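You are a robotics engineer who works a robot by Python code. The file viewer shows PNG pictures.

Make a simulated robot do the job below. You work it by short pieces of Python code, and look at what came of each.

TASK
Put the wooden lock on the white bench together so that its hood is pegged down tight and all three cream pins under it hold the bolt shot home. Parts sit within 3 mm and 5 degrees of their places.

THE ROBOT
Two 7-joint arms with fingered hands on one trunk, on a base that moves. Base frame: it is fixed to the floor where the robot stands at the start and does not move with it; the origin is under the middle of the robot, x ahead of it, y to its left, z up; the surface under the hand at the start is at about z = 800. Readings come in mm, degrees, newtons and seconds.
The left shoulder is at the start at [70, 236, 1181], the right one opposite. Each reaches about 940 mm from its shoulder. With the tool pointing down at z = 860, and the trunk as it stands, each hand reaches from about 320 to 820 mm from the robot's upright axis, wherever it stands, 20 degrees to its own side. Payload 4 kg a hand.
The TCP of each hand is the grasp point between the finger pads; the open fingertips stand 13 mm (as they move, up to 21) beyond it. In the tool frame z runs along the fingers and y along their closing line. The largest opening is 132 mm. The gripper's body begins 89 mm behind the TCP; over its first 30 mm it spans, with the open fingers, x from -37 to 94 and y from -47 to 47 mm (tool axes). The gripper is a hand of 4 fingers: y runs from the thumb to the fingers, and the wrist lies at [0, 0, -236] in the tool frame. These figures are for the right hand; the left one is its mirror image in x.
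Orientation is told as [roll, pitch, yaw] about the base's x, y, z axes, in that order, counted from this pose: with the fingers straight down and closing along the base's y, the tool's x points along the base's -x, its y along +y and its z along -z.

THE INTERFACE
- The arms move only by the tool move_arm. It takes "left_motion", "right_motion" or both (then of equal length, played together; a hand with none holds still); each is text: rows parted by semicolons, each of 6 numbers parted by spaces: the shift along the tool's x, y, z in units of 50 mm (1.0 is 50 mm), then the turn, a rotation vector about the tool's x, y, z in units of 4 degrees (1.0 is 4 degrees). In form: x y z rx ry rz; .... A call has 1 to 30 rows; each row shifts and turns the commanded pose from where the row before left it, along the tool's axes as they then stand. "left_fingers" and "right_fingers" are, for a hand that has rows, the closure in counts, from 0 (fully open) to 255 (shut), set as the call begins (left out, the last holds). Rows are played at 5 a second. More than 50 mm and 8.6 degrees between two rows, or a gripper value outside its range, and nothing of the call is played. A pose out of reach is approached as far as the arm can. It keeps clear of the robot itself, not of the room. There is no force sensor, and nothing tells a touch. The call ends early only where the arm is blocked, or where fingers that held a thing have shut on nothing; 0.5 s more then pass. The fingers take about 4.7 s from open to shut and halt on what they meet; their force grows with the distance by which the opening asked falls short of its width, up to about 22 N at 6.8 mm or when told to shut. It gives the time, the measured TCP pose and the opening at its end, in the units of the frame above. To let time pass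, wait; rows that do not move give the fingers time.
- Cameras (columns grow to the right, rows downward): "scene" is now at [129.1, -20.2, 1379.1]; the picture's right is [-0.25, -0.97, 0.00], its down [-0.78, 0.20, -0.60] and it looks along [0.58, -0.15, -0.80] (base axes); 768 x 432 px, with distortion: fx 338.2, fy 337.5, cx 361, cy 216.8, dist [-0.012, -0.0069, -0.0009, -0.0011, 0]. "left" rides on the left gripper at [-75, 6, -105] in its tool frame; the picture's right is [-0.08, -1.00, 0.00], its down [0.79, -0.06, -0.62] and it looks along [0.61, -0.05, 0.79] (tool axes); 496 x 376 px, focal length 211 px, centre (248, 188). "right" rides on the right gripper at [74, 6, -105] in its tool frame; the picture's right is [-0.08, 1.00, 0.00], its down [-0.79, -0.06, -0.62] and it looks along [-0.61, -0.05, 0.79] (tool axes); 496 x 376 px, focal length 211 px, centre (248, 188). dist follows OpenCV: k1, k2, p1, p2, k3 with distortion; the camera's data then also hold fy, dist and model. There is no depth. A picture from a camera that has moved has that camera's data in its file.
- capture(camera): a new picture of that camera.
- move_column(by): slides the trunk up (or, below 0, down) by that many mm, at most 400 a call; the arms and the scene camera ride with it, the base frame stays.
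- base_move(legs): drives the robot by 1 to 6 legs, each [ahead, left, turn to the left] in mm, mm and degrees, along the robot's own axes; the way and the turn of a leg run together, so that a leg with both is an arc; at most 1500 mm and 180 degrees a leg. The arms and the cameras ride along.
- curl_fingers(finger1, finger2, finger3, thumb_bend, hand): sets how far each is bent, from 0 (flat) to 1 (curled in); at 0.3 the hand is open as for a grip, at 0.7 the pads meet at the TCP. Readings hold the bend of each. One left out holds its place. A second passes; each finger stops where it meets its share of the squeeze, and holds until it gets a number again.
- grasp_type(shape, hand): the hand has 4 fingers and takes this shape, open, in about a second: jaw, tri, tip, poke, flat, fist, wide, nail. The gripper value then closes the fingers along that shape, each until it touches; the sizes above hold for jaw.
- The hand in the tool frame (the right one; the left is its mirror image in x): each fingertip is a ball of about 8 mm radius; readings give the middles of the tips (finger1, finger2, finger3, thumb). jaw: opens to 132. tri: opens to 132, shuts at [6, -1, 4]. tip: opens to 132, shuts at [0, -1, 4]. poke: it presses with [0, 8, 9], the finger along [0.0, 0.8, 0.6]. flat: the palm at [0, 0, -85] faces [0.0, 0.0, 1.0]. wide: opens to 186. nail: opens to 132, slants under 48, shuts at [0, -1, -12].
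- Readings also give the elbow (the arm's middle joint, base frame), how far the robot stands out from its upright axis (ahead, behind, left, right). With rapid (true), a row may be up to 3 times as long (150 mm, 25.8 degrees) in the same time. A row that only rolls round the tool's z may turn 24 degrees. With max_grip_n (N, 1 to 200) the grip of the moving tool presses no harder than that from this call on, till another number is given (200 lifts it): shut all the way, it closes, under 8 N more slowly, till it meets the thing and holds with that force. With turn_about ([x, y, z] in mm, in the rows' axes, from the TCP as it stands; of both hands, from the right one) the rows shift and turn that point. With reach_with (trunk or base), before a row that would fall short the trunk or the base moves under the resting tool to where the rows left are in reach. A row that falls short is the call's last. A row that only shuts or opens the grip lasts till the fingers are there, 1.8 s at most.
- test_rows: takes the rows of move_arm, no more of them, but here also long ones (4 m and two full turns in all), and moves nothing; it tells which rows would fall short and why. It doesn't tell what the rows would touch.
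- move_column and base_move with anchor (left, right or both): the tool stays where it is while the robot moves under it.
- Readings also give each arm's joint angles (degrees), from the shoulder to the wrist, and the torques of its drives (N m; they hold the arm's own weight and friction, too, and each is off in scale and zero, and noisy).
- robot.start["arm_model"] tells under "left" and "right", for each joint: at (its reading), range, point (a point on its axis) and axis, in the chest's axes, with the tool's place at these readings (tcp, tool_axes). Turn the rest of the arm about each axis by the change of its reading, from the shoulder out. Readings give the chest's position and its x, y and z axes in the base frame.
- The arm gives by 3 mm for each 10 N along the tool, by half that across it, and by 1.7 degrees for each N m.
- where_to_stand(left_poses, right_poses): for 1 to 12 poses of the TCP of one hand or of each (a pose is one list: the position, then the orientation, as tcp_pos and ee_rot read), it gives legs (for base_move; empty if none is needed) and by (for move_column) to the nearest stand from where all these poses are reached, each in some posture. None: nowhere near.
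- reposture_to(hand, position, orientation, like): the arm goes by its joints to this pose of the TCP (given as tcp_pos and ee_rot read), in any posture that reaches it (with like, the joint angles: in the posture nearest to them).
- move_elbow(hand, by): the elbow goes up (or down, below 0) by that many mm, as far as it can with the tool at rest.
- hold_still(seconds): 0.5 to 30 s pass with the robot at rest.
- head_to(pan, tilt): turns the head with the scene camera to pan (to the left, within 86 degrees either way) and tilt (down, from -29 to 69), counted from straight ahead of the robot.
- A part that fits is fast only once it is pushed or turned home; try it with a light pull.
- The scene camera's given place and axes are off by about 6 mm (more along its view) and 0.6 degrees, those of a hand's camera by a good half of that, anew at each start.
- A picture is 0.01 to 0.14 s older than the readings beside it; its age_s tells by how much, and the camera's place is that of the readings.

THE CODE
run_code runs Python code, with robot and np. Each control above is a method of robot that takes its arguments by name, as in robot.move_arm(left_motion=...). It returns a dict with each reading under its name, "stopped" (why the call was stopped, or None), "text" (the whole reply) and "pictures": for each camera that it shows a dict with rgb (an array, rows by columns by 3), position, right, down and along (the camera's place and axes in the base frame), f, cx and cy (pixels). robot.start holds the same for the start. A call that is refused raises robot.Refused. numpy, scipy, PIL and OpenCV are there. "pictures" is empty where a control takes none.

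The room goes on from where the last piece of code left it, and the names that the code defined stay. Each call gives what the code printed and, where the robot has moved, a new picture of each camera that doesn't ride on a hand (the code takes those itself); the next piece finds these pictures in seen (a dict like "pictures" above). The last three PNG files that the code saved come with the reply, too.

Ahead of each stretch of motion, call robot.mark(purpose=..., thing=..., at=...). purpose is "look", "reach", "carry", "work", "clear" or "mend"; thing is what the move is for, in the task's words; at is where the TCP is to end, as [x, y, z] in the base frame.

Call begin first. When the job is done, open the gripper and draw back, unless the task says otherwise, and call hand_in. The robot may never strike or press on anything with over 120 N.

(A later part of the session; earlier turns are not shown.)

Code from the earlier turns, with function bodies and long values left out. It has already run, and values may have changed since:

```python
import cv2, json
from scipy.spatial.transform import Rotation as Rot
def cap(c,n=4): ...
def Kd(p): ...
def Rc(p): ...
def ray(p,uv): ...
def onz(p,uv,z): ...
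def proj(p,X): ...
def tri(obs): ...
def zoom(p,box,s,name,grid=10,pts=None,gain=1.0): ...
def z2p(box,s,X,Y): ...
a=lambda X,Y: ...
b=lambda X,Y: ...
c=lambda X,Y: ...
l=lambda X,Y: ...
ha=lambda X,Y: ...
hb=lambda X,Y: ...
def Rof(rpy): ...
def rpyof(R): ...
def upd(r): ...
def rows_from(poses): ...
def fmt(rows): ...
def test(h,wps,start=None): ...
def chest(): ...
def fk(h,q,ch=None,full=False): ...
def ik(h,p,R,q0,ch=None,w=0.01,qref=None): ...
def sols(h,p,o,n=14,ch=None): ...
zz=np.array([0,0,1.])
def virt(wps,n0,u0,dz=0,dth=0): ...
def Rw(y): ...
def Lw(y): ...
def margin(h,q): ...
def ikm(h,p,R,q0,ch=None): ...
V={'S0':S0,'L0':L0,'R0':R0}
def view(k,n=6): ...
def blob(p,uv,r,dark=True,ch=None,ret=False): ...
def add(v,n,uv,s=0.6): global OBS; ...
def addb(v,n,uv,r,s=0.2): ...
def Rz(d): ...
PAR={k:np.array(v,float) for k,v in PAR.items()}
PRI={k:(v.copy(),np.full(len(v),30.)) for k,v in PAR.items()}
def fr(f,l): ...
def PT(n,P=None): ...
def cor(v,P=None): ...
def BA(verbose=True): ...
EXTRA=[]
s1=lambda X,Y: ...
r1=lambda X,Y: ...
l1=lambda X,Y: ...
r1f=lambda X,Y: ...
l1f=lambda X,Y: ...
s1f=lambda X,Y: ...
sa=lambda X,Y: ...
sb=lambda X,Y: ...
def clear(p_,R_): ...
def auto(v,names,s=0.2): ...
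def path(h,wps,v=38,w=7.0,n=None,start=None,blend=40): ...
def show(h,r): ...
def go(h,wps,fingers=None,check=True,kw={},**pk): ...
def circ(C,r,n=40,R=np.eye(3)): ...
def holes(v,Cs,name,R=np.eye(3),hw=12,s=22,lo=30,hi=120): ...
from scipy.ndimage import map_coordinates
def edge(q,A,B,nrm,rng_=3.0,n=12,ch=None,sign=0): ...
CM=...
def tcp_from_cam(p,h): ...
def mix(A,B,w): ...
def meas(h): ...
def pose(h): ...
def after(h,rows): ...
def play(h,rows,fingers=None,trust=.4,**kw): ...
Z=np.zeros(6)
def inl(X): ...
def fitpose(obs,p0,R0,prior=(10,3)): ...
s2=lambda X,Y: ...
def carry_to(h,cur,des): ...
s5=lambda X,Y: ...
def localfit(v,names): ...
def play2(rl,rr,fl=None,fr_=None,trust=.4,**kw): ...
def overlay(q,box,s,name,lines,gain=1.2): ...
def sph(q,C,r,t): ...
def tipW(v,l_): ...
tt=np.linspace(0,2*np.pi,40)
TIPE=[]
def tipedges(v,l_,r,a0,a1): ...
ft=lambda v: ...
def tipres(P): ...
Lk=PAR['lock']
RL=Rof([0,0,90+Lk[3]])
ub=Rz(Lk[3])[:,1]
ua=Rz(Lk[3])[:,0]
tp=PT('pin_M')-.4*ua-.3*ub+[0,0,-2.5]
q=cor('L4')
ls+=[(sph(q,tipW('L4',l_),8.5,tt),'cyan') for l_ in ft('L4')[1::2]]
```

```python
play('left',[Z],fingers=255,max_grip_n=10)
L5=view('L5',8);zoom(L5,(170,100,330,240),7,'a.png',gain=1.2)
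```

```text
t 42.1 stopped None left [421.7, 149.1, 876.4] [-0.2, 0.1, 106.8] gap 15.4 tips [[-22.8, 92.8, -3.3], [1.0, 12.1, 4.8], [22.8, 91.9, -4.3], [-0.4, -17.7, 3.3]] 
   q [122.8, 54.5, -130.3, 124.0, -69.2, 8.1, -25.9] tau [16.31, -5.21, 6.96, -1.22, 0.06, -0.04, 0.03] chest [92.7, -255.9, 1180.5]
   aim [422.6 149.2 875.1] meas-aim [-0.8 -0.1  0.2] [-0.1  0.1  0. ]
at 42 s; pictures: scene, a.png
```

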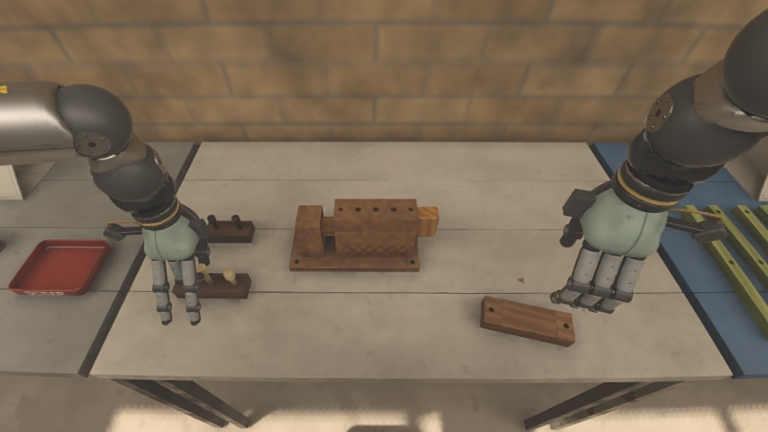

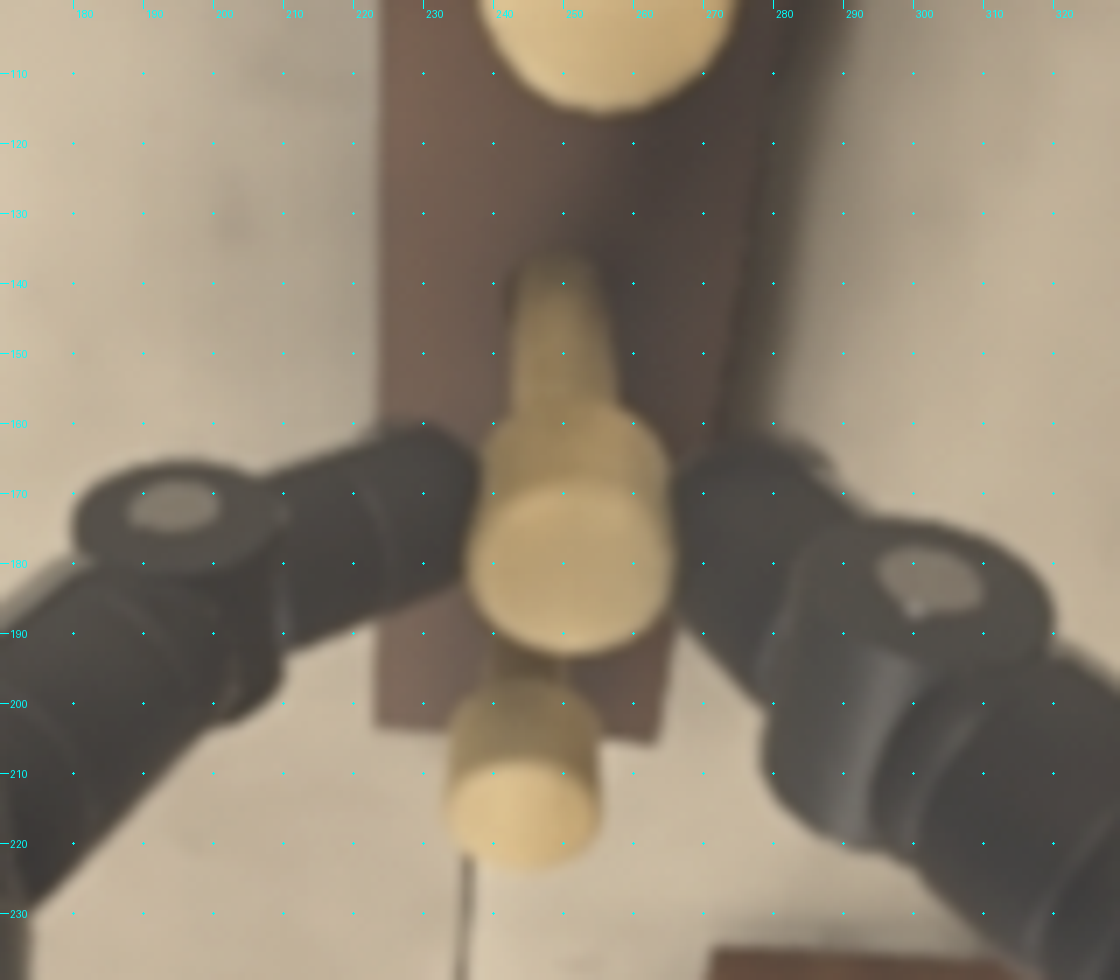

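```python
def carry_over(b_,ztop,thing,a_=-1.3,db=0):
    p,R=pose('left');tp=fr(Lk,[a_,b_+db,ztop])
    robot.mark(purpose='carry',thing=thing,at=tp.tolist())
    ps=[(p+[0,0,z],R) for z in(0,3,9,18,30)]
    r0=rows_from(ps)
    mid=fr(Lk,[-8,max(b_+70,150),ztop+8])
    X=np.array([ps[-1][0],np.r_[p[:2]+.12*(mid-p)[:2],p[2]+.75*(mid[2]-p[2])],mid,tp])
    rows=path('left',[(x,RL) for x in X[1:]],start=ps[-1],v=34,blend=60)
    rows=r0+[rows[0]+rows[1]*.4,rows[1]*.6+rows[2]*.3,rows[2]*.7]+rows[3:]
    t=robot.test_rows(left_motion=fmt(rows))['text']; assert 'every row' in t,t
    play('left',rows)
carry_over(32,80,'long cream pin')
def look3(k):
    l_=view('L%d'%k,10);s_=view('S%d'%k,12);r_=view('R%d'%k,10)
    zoom(l_,(170,40,330,240),6,'a.png',gain=1.2);zoom(s_,(315,135,435,235),10,'b.png',gain=1.4);zoom(r_,(150,260,260,376),9,'c.png',gain=1.4)
look3(20)
```

```text
t 46.9 stopped None left [587.8, -89.9, 1016.2] [-0.1, -0.3, 106.9] gap 15.4 tips [[-22.9, 78.6, 4.0], [1.0, 12.1, 4.8], [22.9, 78.0, 3.8], [-0.4, -17.7, 3.3]] 
   q [126.0, 8.5, -113.9, 91.8, -71.1, 34.8, -8.6] tau [22.1, 2.48, 6.06, -3.94, -0.07, 0.02, -0.01] chest [94.9, -256.2, 1180.7]
   aim [ 587.8  -90.5 1015.3] meas-aim [ 0.2 -0.5  0.1] [-0.  -0.2  0.1]
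at 47 s; pictures: scene, a.png, b.png, c.png
```

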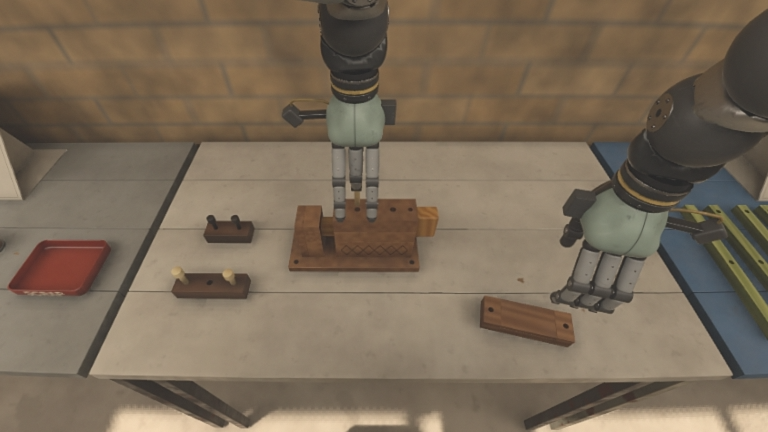

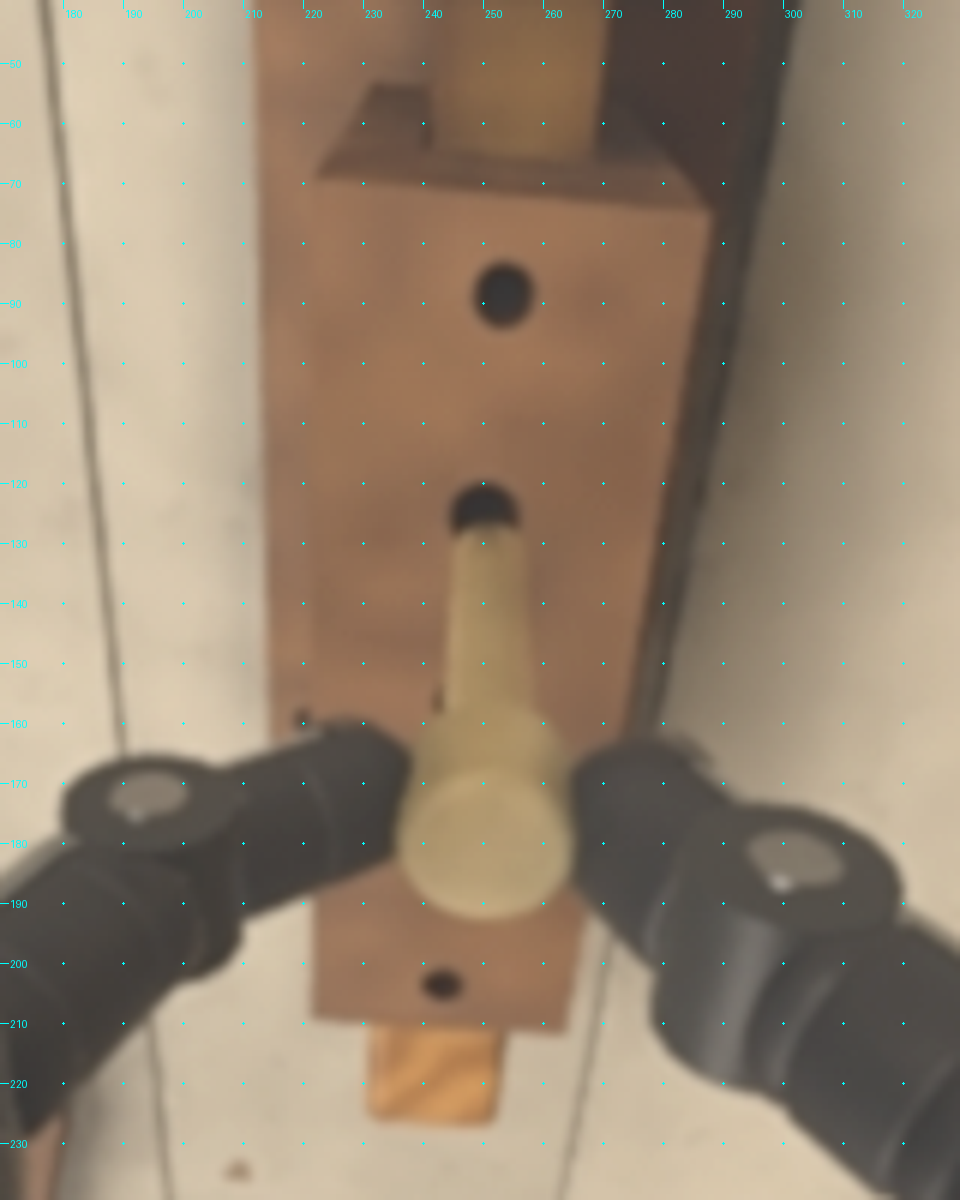

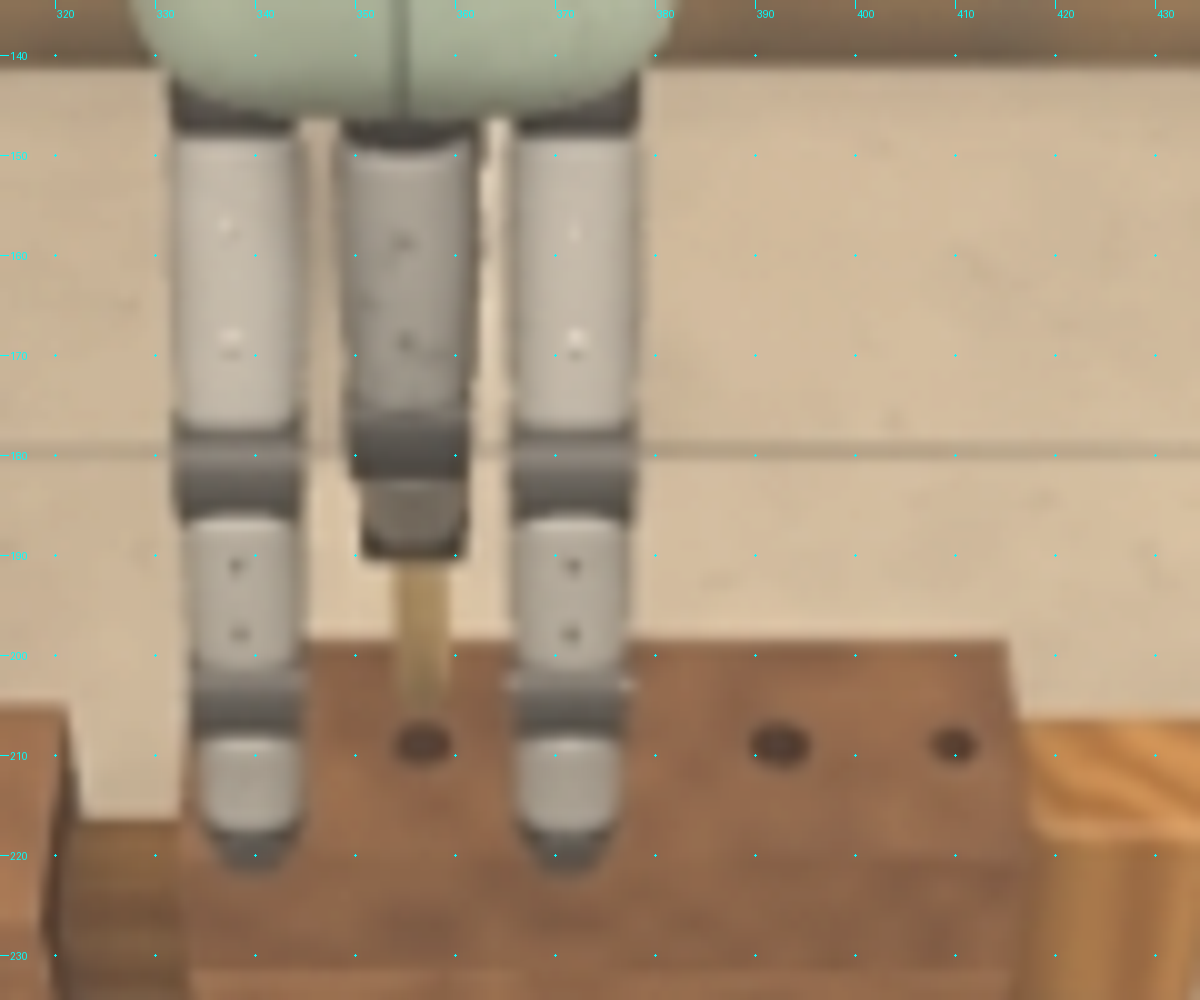

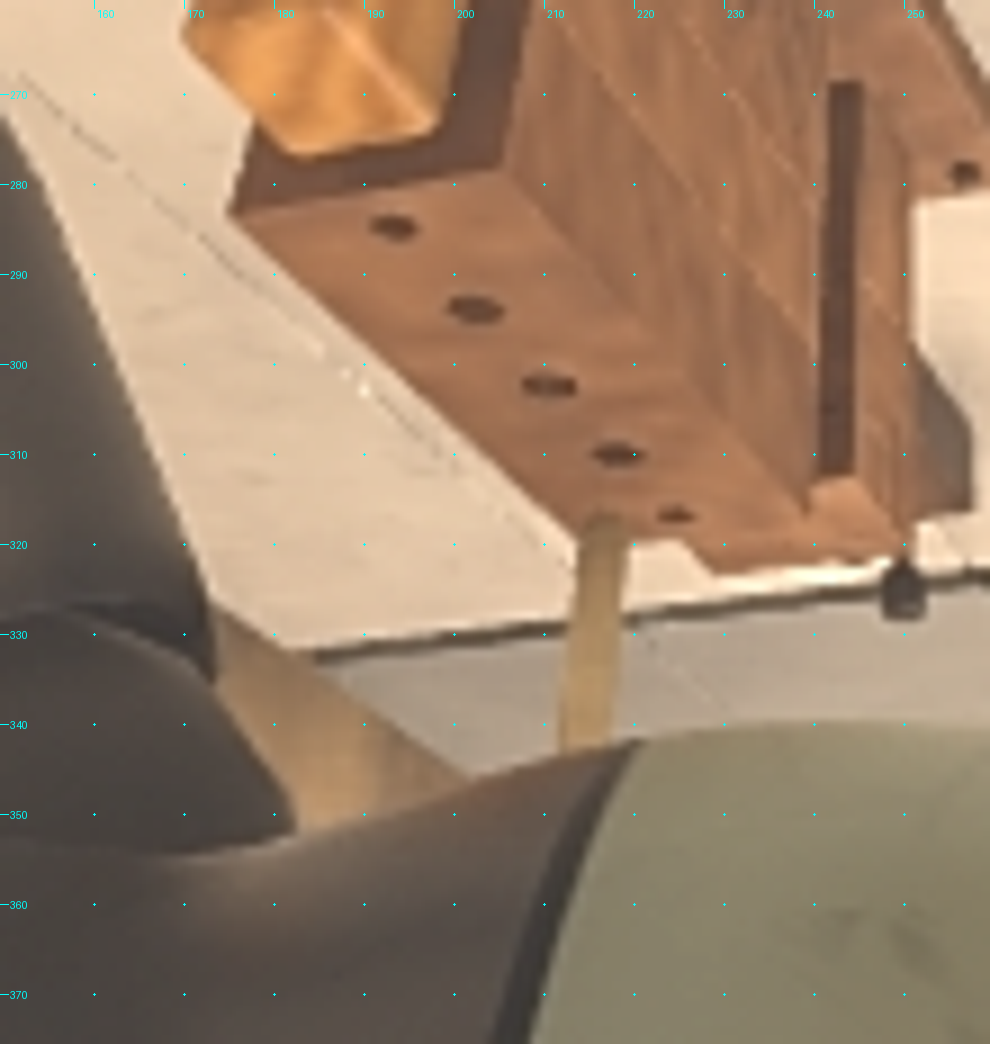

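```python
chG=lambda im:im[...,1]
chB=lambda im:im[...,2]
chGR=lambda im:(im[...,1]+5)/(im[...,0]+5)
def side(q,b_,z0,z1,r,ax,ch,a_=0,rng_=3.0):
    nrm=ua if ax=='a' else ub
    A=fr(Lk,[a_,b_,z0]);B=fr(Lk,[a_,b_,z1])
    e=[s*r+edge(q,A+s*r*nrm,B+s*r*nrm,nrm,rng_,ch=ch) for s in(1,-1)]
    return round((e[0]+e[1])/2+(a_ if ax=='a' else 0),2),round(e[0]-e[1],1)
l6=lambda X,Y:z2p((170,40),6,X,Y)
for n,xy in dict(top_NL=(314,178),top_FL=(714,212),top_NR=(310,1017),top_FR=(566,1036)).items(): add('L20',n,l6(*xy),.5)
ql=localfit('L20',['h_1','h_5']);qs=localfit('S20',['h_2','h_4','h_5','scr_NL','scr_NR']);qr=localfit('R20',['h_5','h_4','h_3','h_2','hh_L','hh_R','scr_NR'])
for z0,z1 in[(20,30),(30,40),(40,50)]: print('a',z0,side(ql,32,z0,z1,5,'a',chG))
print('a head',side(ql,32,78,82,9,'a',chG))
print('b',side(qs,32,16,22,5,'b',chGR),side(qs,32,28,38,5,'b',chB))
print('tip z (R cam)',13+edge(qr,fr(Lk,[-3,29,13]),fr(Lk,[0,28,13]),zz,5,ch=chGR),'(L cam)',13+edge(ql,fr(Lk,[-1,36,13]),fr(Lk,[2,36,13]),zz,8,ch=chG), inl(pose('left')[0]))
print(blob(qs,proj(qs,PT('h_2'))[0],2.8,ret=True)[:4], np.linalg.norm(proj(qs,PT('h_2')+ub*10)-proj(qs,PT('h_2'))), blob(ql,proj(ql,PT('h_1'))[0],5,ret=True)[:4], np.linalg.norm(proj(ql,PT('h_1')+ua*10)-proj(ql,PT('h_1'))))
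```

```text
localfit L20 [-0.1, 0.16, -1.39, -0.04, 0.01, -0.04] maxres 2.5
  localfit S20 [-0.03, -0.01, 0.04, 0.0, -0.0, -0.01] maxres 0.4
  localfit R20 [1.05, -0.6, -0.25, 0.09, 0.12, -0.04] maxres 1.9
a 20 (0.46, 10.1)
a 30 (0.29, 10.1)
a 40 (0.3, 10.2)
a head (-0.35, 17.0)
b (-0.27, 9.7) (-0.46, 9.3)
tip z (R cam) 13.97 (L cam) 13.2 [-1.3 31.8 80. ]
[356.8 209.    2.9   2.1] 5.586121247317261 [253.5  88.6   4.9   5.3] 12.335482537828401
at 47 s; pictures: none, as the robot has not moved
```

```python
def steps(h,ds,**kw):
    p,R=pose(h); return play(h,rows_from([(p,R)]+[(p+d[0]*ua+d[1]*ub+d[2]*zz,R) for d in ds]),**kw)
robot.mark(purpose='carry',thing='long cream pin',at=fr(Lk,[-1.3,32,16]).tolist())
steps('left',[(-.3,.15,-3),(-.4,.2,-8),(-.4,.2,-12),(-.4,.2,-15),(-.4,.2,-18),(-.4,.2,-21)])
look3(21)
def shift(v0,v1,box):
    x0,y0,x1,y1=box;A=V[v0]['rgb'][y0:y1,x0:x1,1].astype(np.float32);B=V[v1]['rgb'][y0:y1,x0:x1,1].astype(np.float32)
    cc,W=cv2.findTransformECC(A,B,np.eye(2,3,dtype=np.float32),cv2.MOTION_TRANSLATION);return round(cc,3),np.round(W[:,2],2).tolist()
print(shift('L20','L21',(230,165,272,197)))
```

```text
t 48.4 stopped None left [587.0, -90.8, 994.6] [-0.1, -0.3, 106.9] gap 15.4 tips [[-22.9, 78.6, 4.0], [1.0, 12.1, 4.8], [22.9, 78.0, 3.8], [-0.4, -17.7, 3.3]] 
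   q [123.8, 8.8, -114.3, 92.9, -69.9, 32.2, -7.6] tau [21.82, 2.36, 6.35, -3.79, 0.08, -0.05, 0.08] chest [95.0, -256.2, 1180.7]
   aim [587.4 -90.6 994.4] meas-aim [-0.1 -0.1 -0.2] [ 0.  -0.1  0.1]
(0.969, [0.1599999964237213, -0.7699999809265137])
at 48 s; pictures: scene, a.png, b.png, c.png
```

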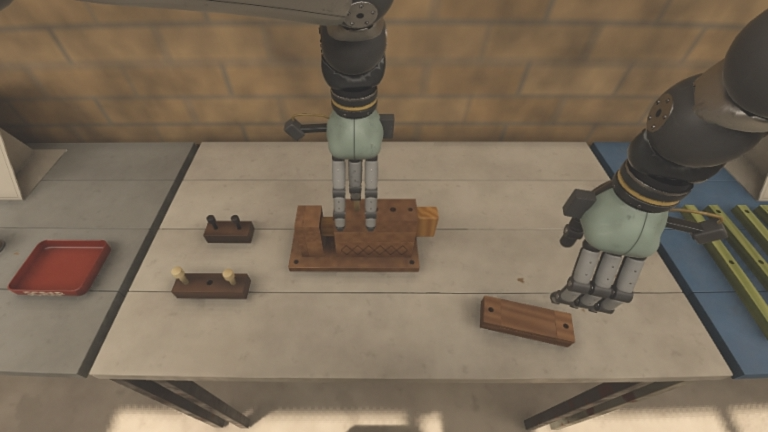

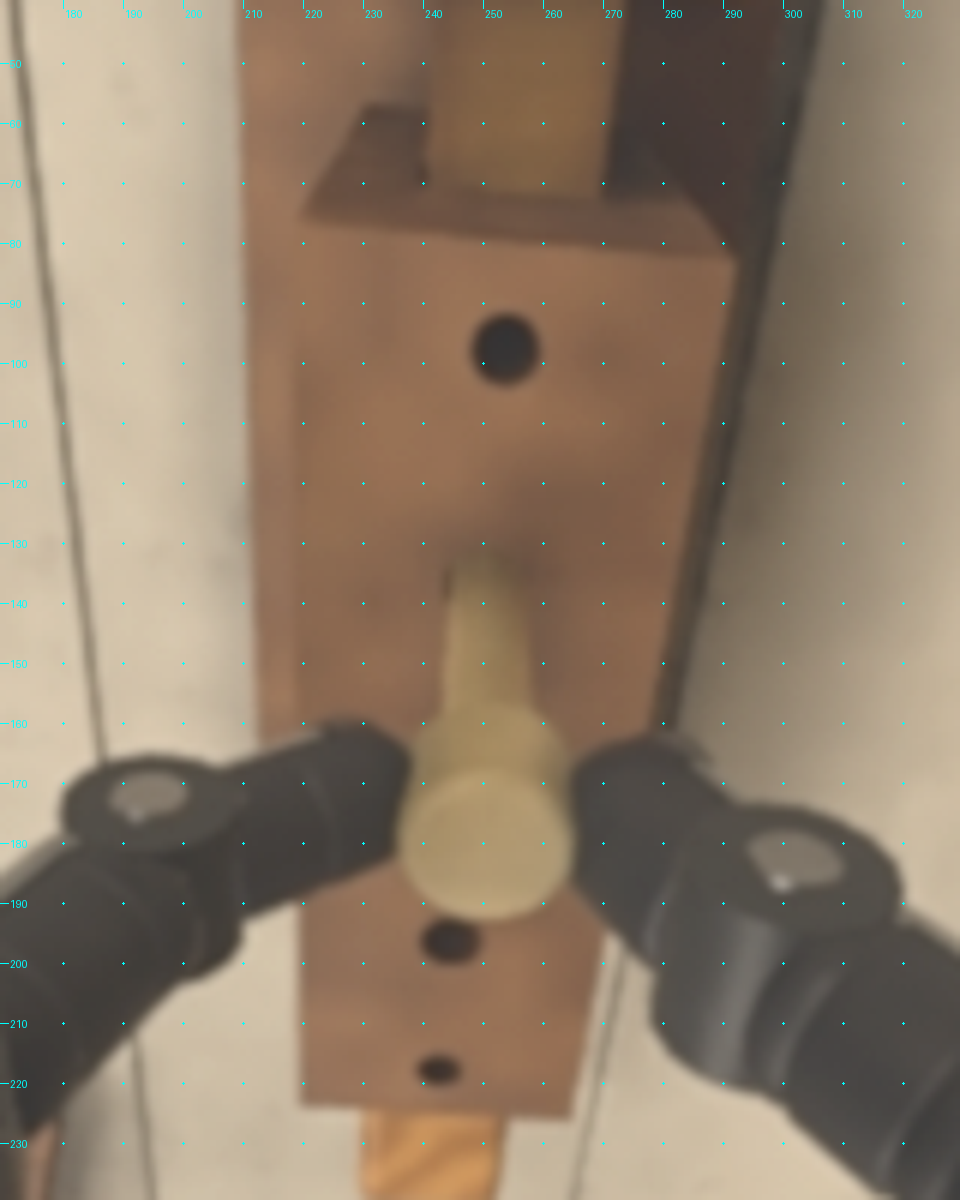

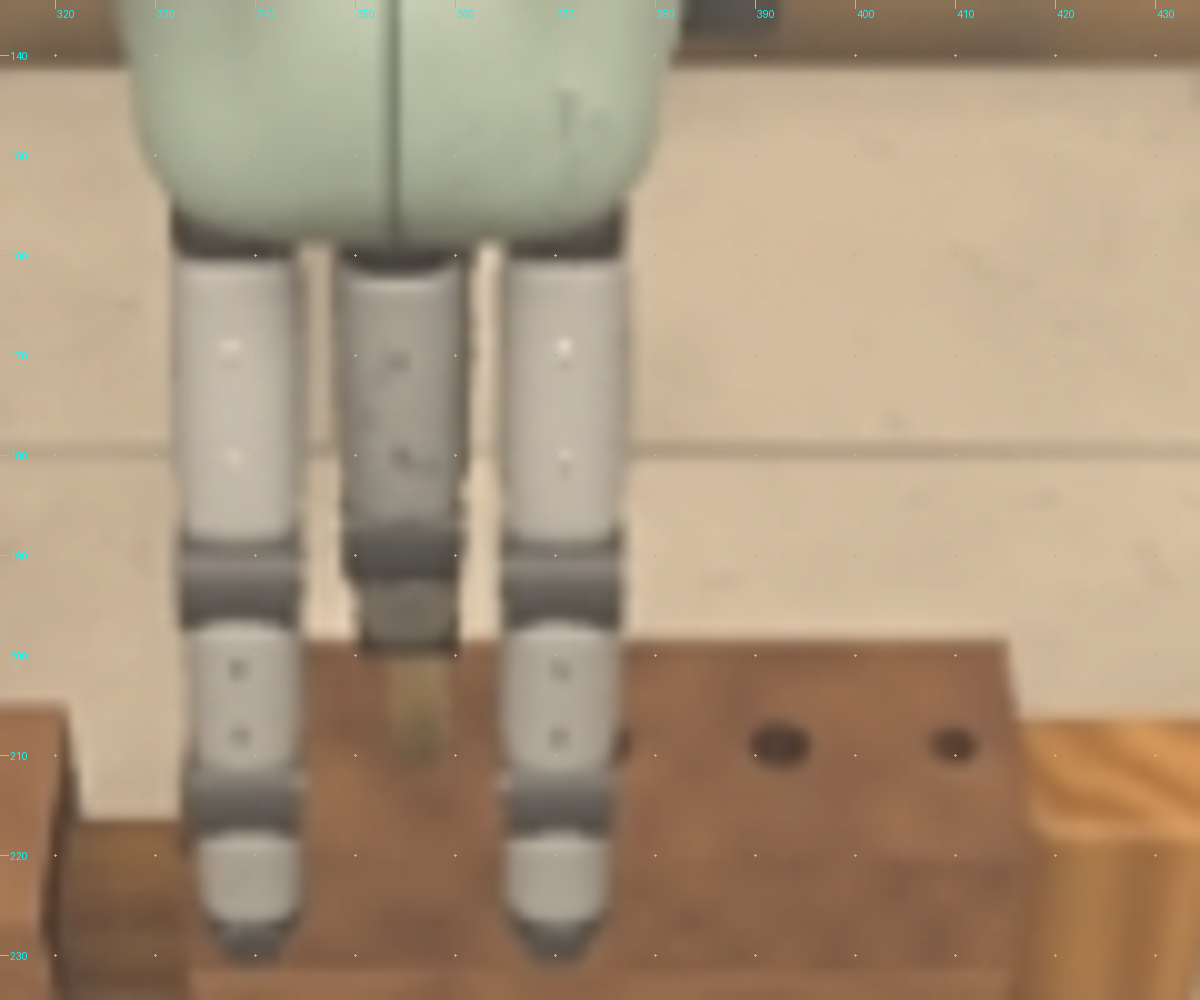

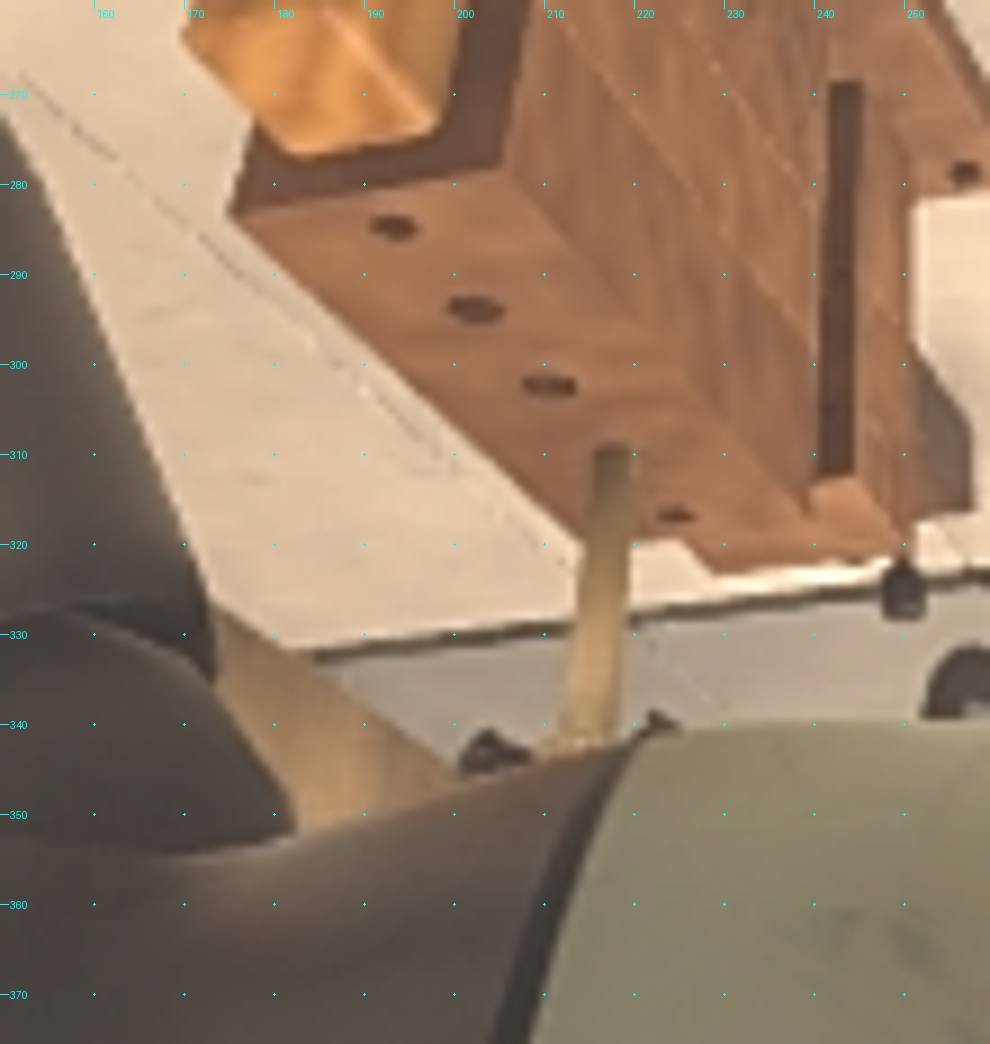

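```python
auto('L21',['h_1','h_5'])
for n,xy in dict(top_NL=(298,218),top_FL=(740,260),top_NR=(298,1105),top_FR=(571,1120)).items(): add('L21',n,l6(*xy),.5)
steps('left',[(.1,0,-5),(.3,-.1,-12),(.45,-.2,-19),(.6,-.2,-25),(.6,-.2,-30),(.6,-.2,-35),(.6,-.2,-40),(.6,-.2,-43)])
look3(22);print(inl(pose('left')[0]))
```

```text
t 50.4 stopped None left [587.2, -91.5, 951.1] [-0.1, -0.3, 106.9] gap 15.4 tips [[-22.9, 78.6, 4.0], [1.0, 12.1, 4.8], [22.9, 78.0, 3.8], [-0.4, -17.7, 3.3]] 
   q [120.2, 8.4, -116.5, 94.1, -66.3, 28.1, -5.6] tau [22.22, 1.38, 6.37, -3.68, 0.07, 0.0, 0.02] chest [95.0, -256.2, 1180.2]
   aim [588.  -90.7 951.3] meas-aim [-1.  -1.2 -0.3] [-0.  -0.1  0. ]
[-1.7 31.4 15.8]
at 50 s; pictures: scene, a.png, b.png, c.png
```

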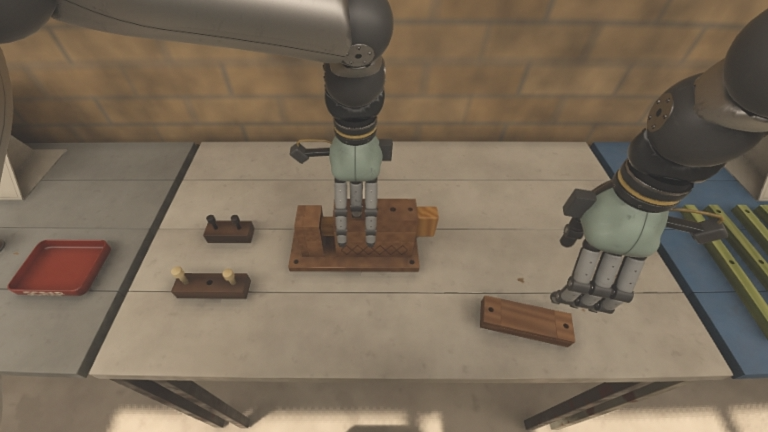

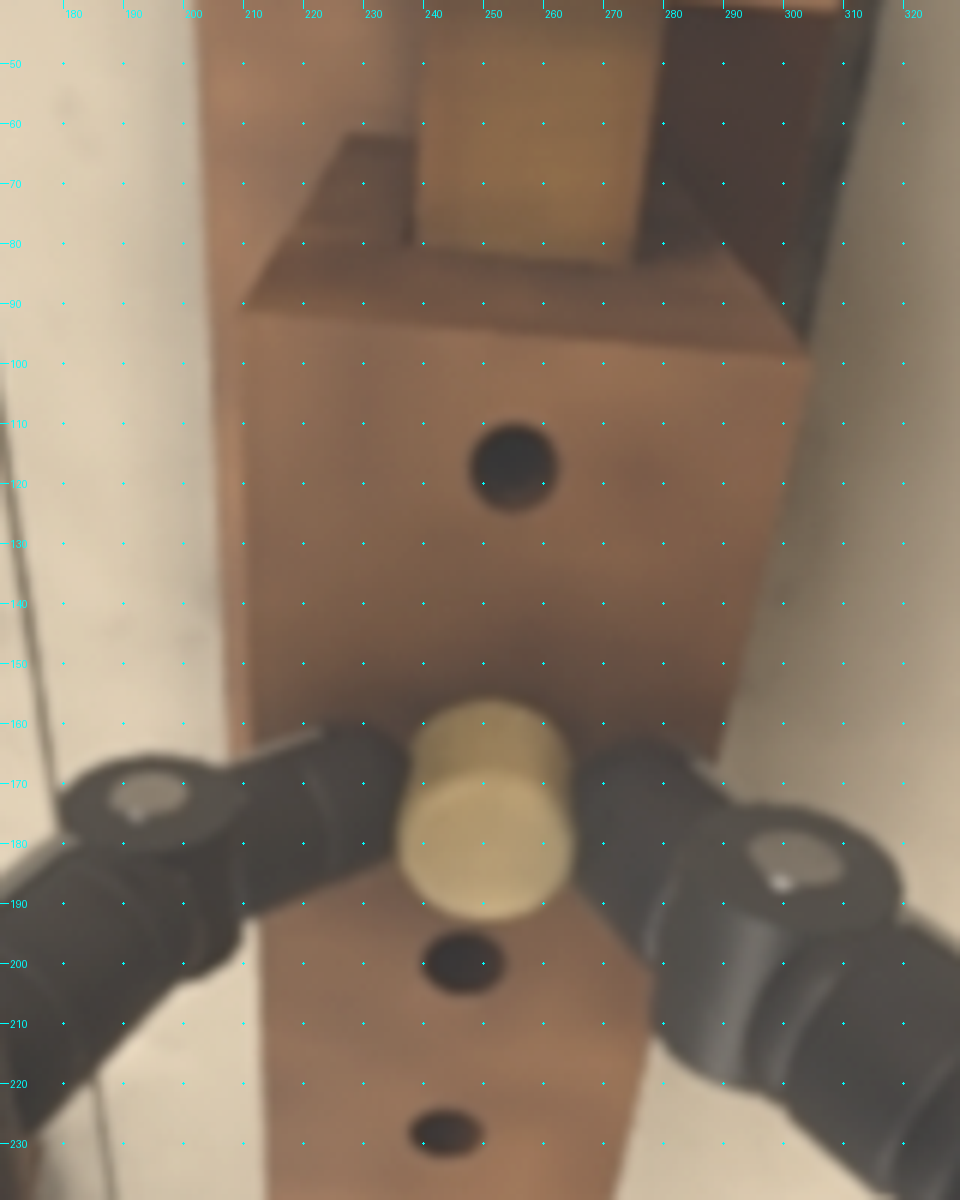

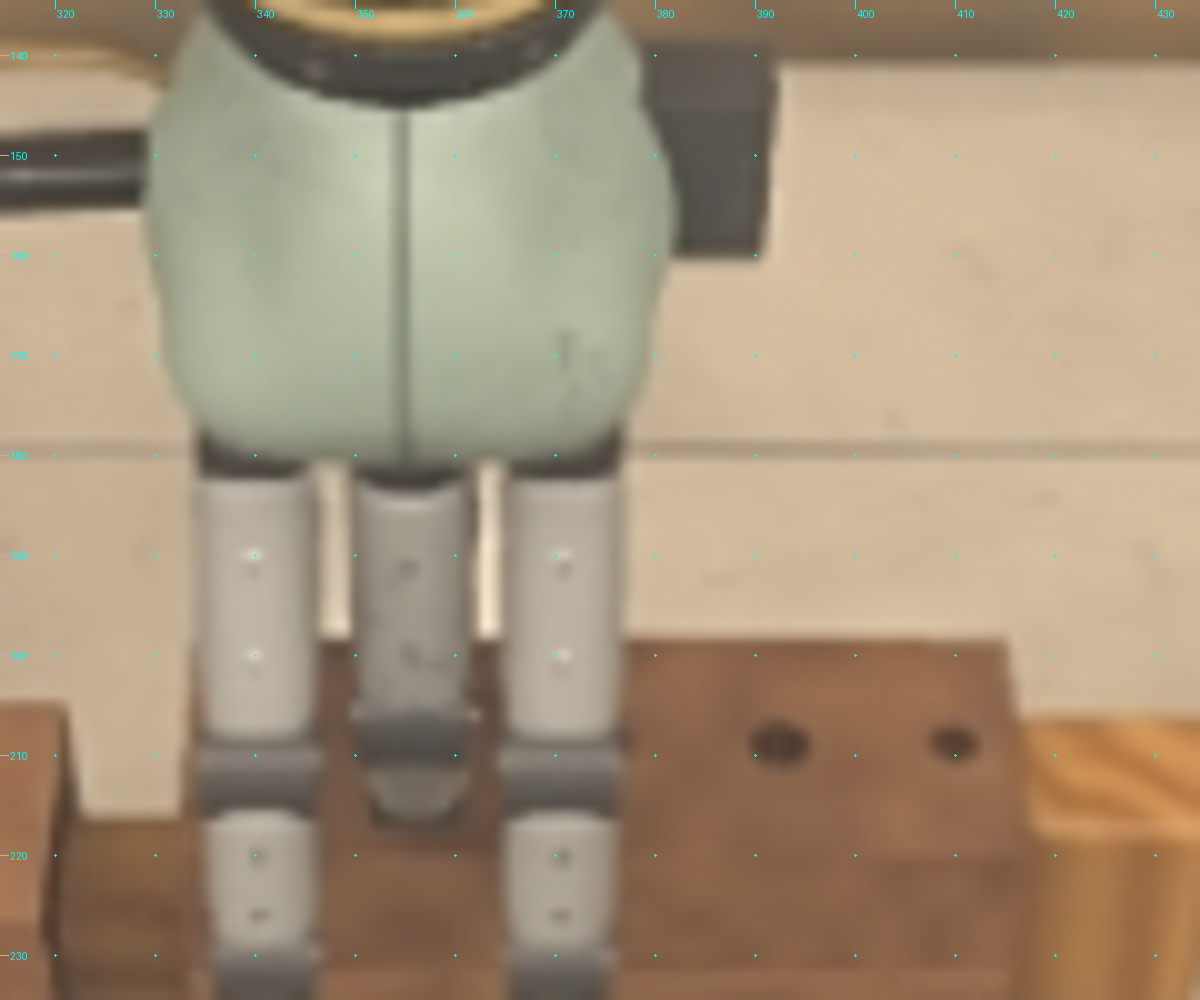

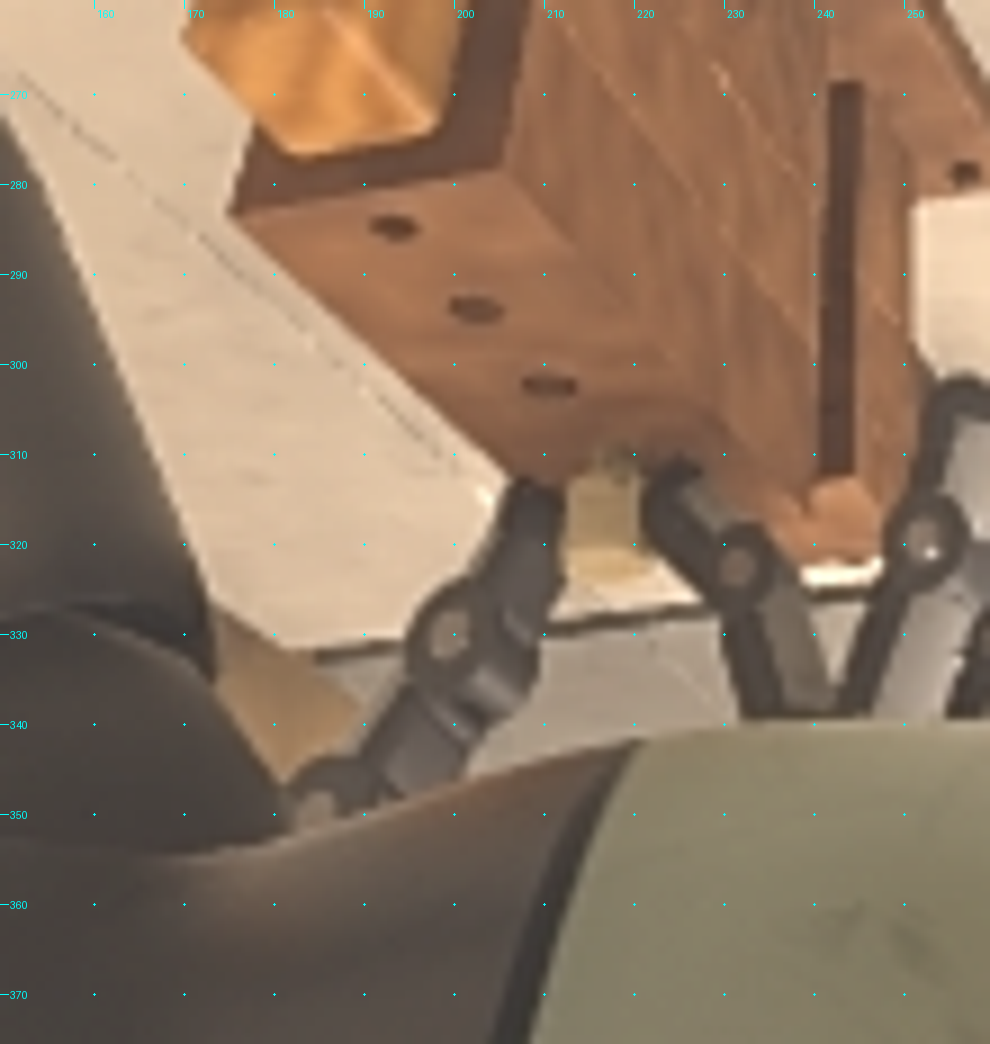

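```python
auto('L22',['h_1','h_3','h_4'],.25)
for n,xy in dict(top_NL=(238,310),top_FL=(812,358)).items(): add('L22',n,l6(*xy),.5)
l4=lambda X,Y:z2p((170,50),6,X,Y); l3=lambda X,Y:z2p((215,45),8,X,Y)
for n,xy in dict(prack_NRt=(321,924),prack_FRt=(566,936),pin_L=(522,280),pin_M=(477,787),pin_R=(447,999)).items(): add('L4',n,l4(*xy),.5)
for n,xy in dict(pin_L=(338,233),pin_M=(291,787),pin_R=(256,1083)).items(): add('L3',n,l3(*xy),.5)
BA(0);Lk=PAR['lock'];print(Lk,PAR['prack'],PAR['pr'],PAR['c_left'])
def release_and_go(n,thing,nxt,fingers=180,h=22):
    p,R=pose('left')
    robot.mark(purpose='clear',thing=thing,at=p.tolist())
    play('left',[Z],fingers=fingers)
    X=PT(n)
    robot.mark(purpose='reach',thing=nxt,at=(X+[0,0,-2]).tolist())
    l_=inl(X)
    go('left',[(p+[0,0,32]+4*ub,RL),(fr(Lk,[l_[0]*.6,200,inl(p)[2]+24]),RL),(X+[0,0,75]-6*ub,RL),(X-1.3*ua+[0,0,h],RL)],v=34,blend=40)
release_and_go('pin_L','long cream pin','medium cream pin')
look3(23)
```

```text
cost 93.2 n 319
[ 598.3 -120.9  935.1   16.7] [423.1 149.8 827.3  16.8] [45.1 66.4 19.7 42.8 50.5 35.9] [ 0.5  0.1  2.5 -0.  -0.2 -0.3]
t 52.1 stopped None left [587.2, -91.6, 951.3] [-0.1, -0.3, 106.9] gap 39.6 tips [[-24.2, 101.9, -10.9], [-0.4, 27.0, 4.7], [23.8, 101.6, -11.3], [-0.3, -30.3, 3.1]] 
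   q [120.2, 8.4, -116.5, 94.1, -66.3, 28.1, -5.6] tau [22.28, 1.71, 6.44, -3.46, 0.01, 0.0, 0.06] chest [95.0, -256.2, 1180.2]
   aim [587.6 -91.2 951.1] meas-aim [-0.6 -0.8  0.1] [-0. -0.  0.]
t 56.2 stopped None left [410.3, 195.0, 891.9] [0.0, 0.1, 106.6] gap 39.6 tips [[-23.1, 102.3, -12.2], [-0.4, 27.0, 4.7], [23.1, 101.3, -12.3], [-0.3, -30.3, 3.1]] 
   q [130.6, 59.2, -137.0, 121.9, -70.6, 10.9, -34.0] tau [15.27, -7.3, 7.18, -1.49, 0.07, -0.06, 0.1] chest [93.8, -255.1, 1180.7]
   aim [408.9 192.7 892.1] meas-aim [ 1.7  1.5 -0. ] [-0.   0.1 -0.1]
at 56 s; pictures: scene, a.png, b.png, c.png
```

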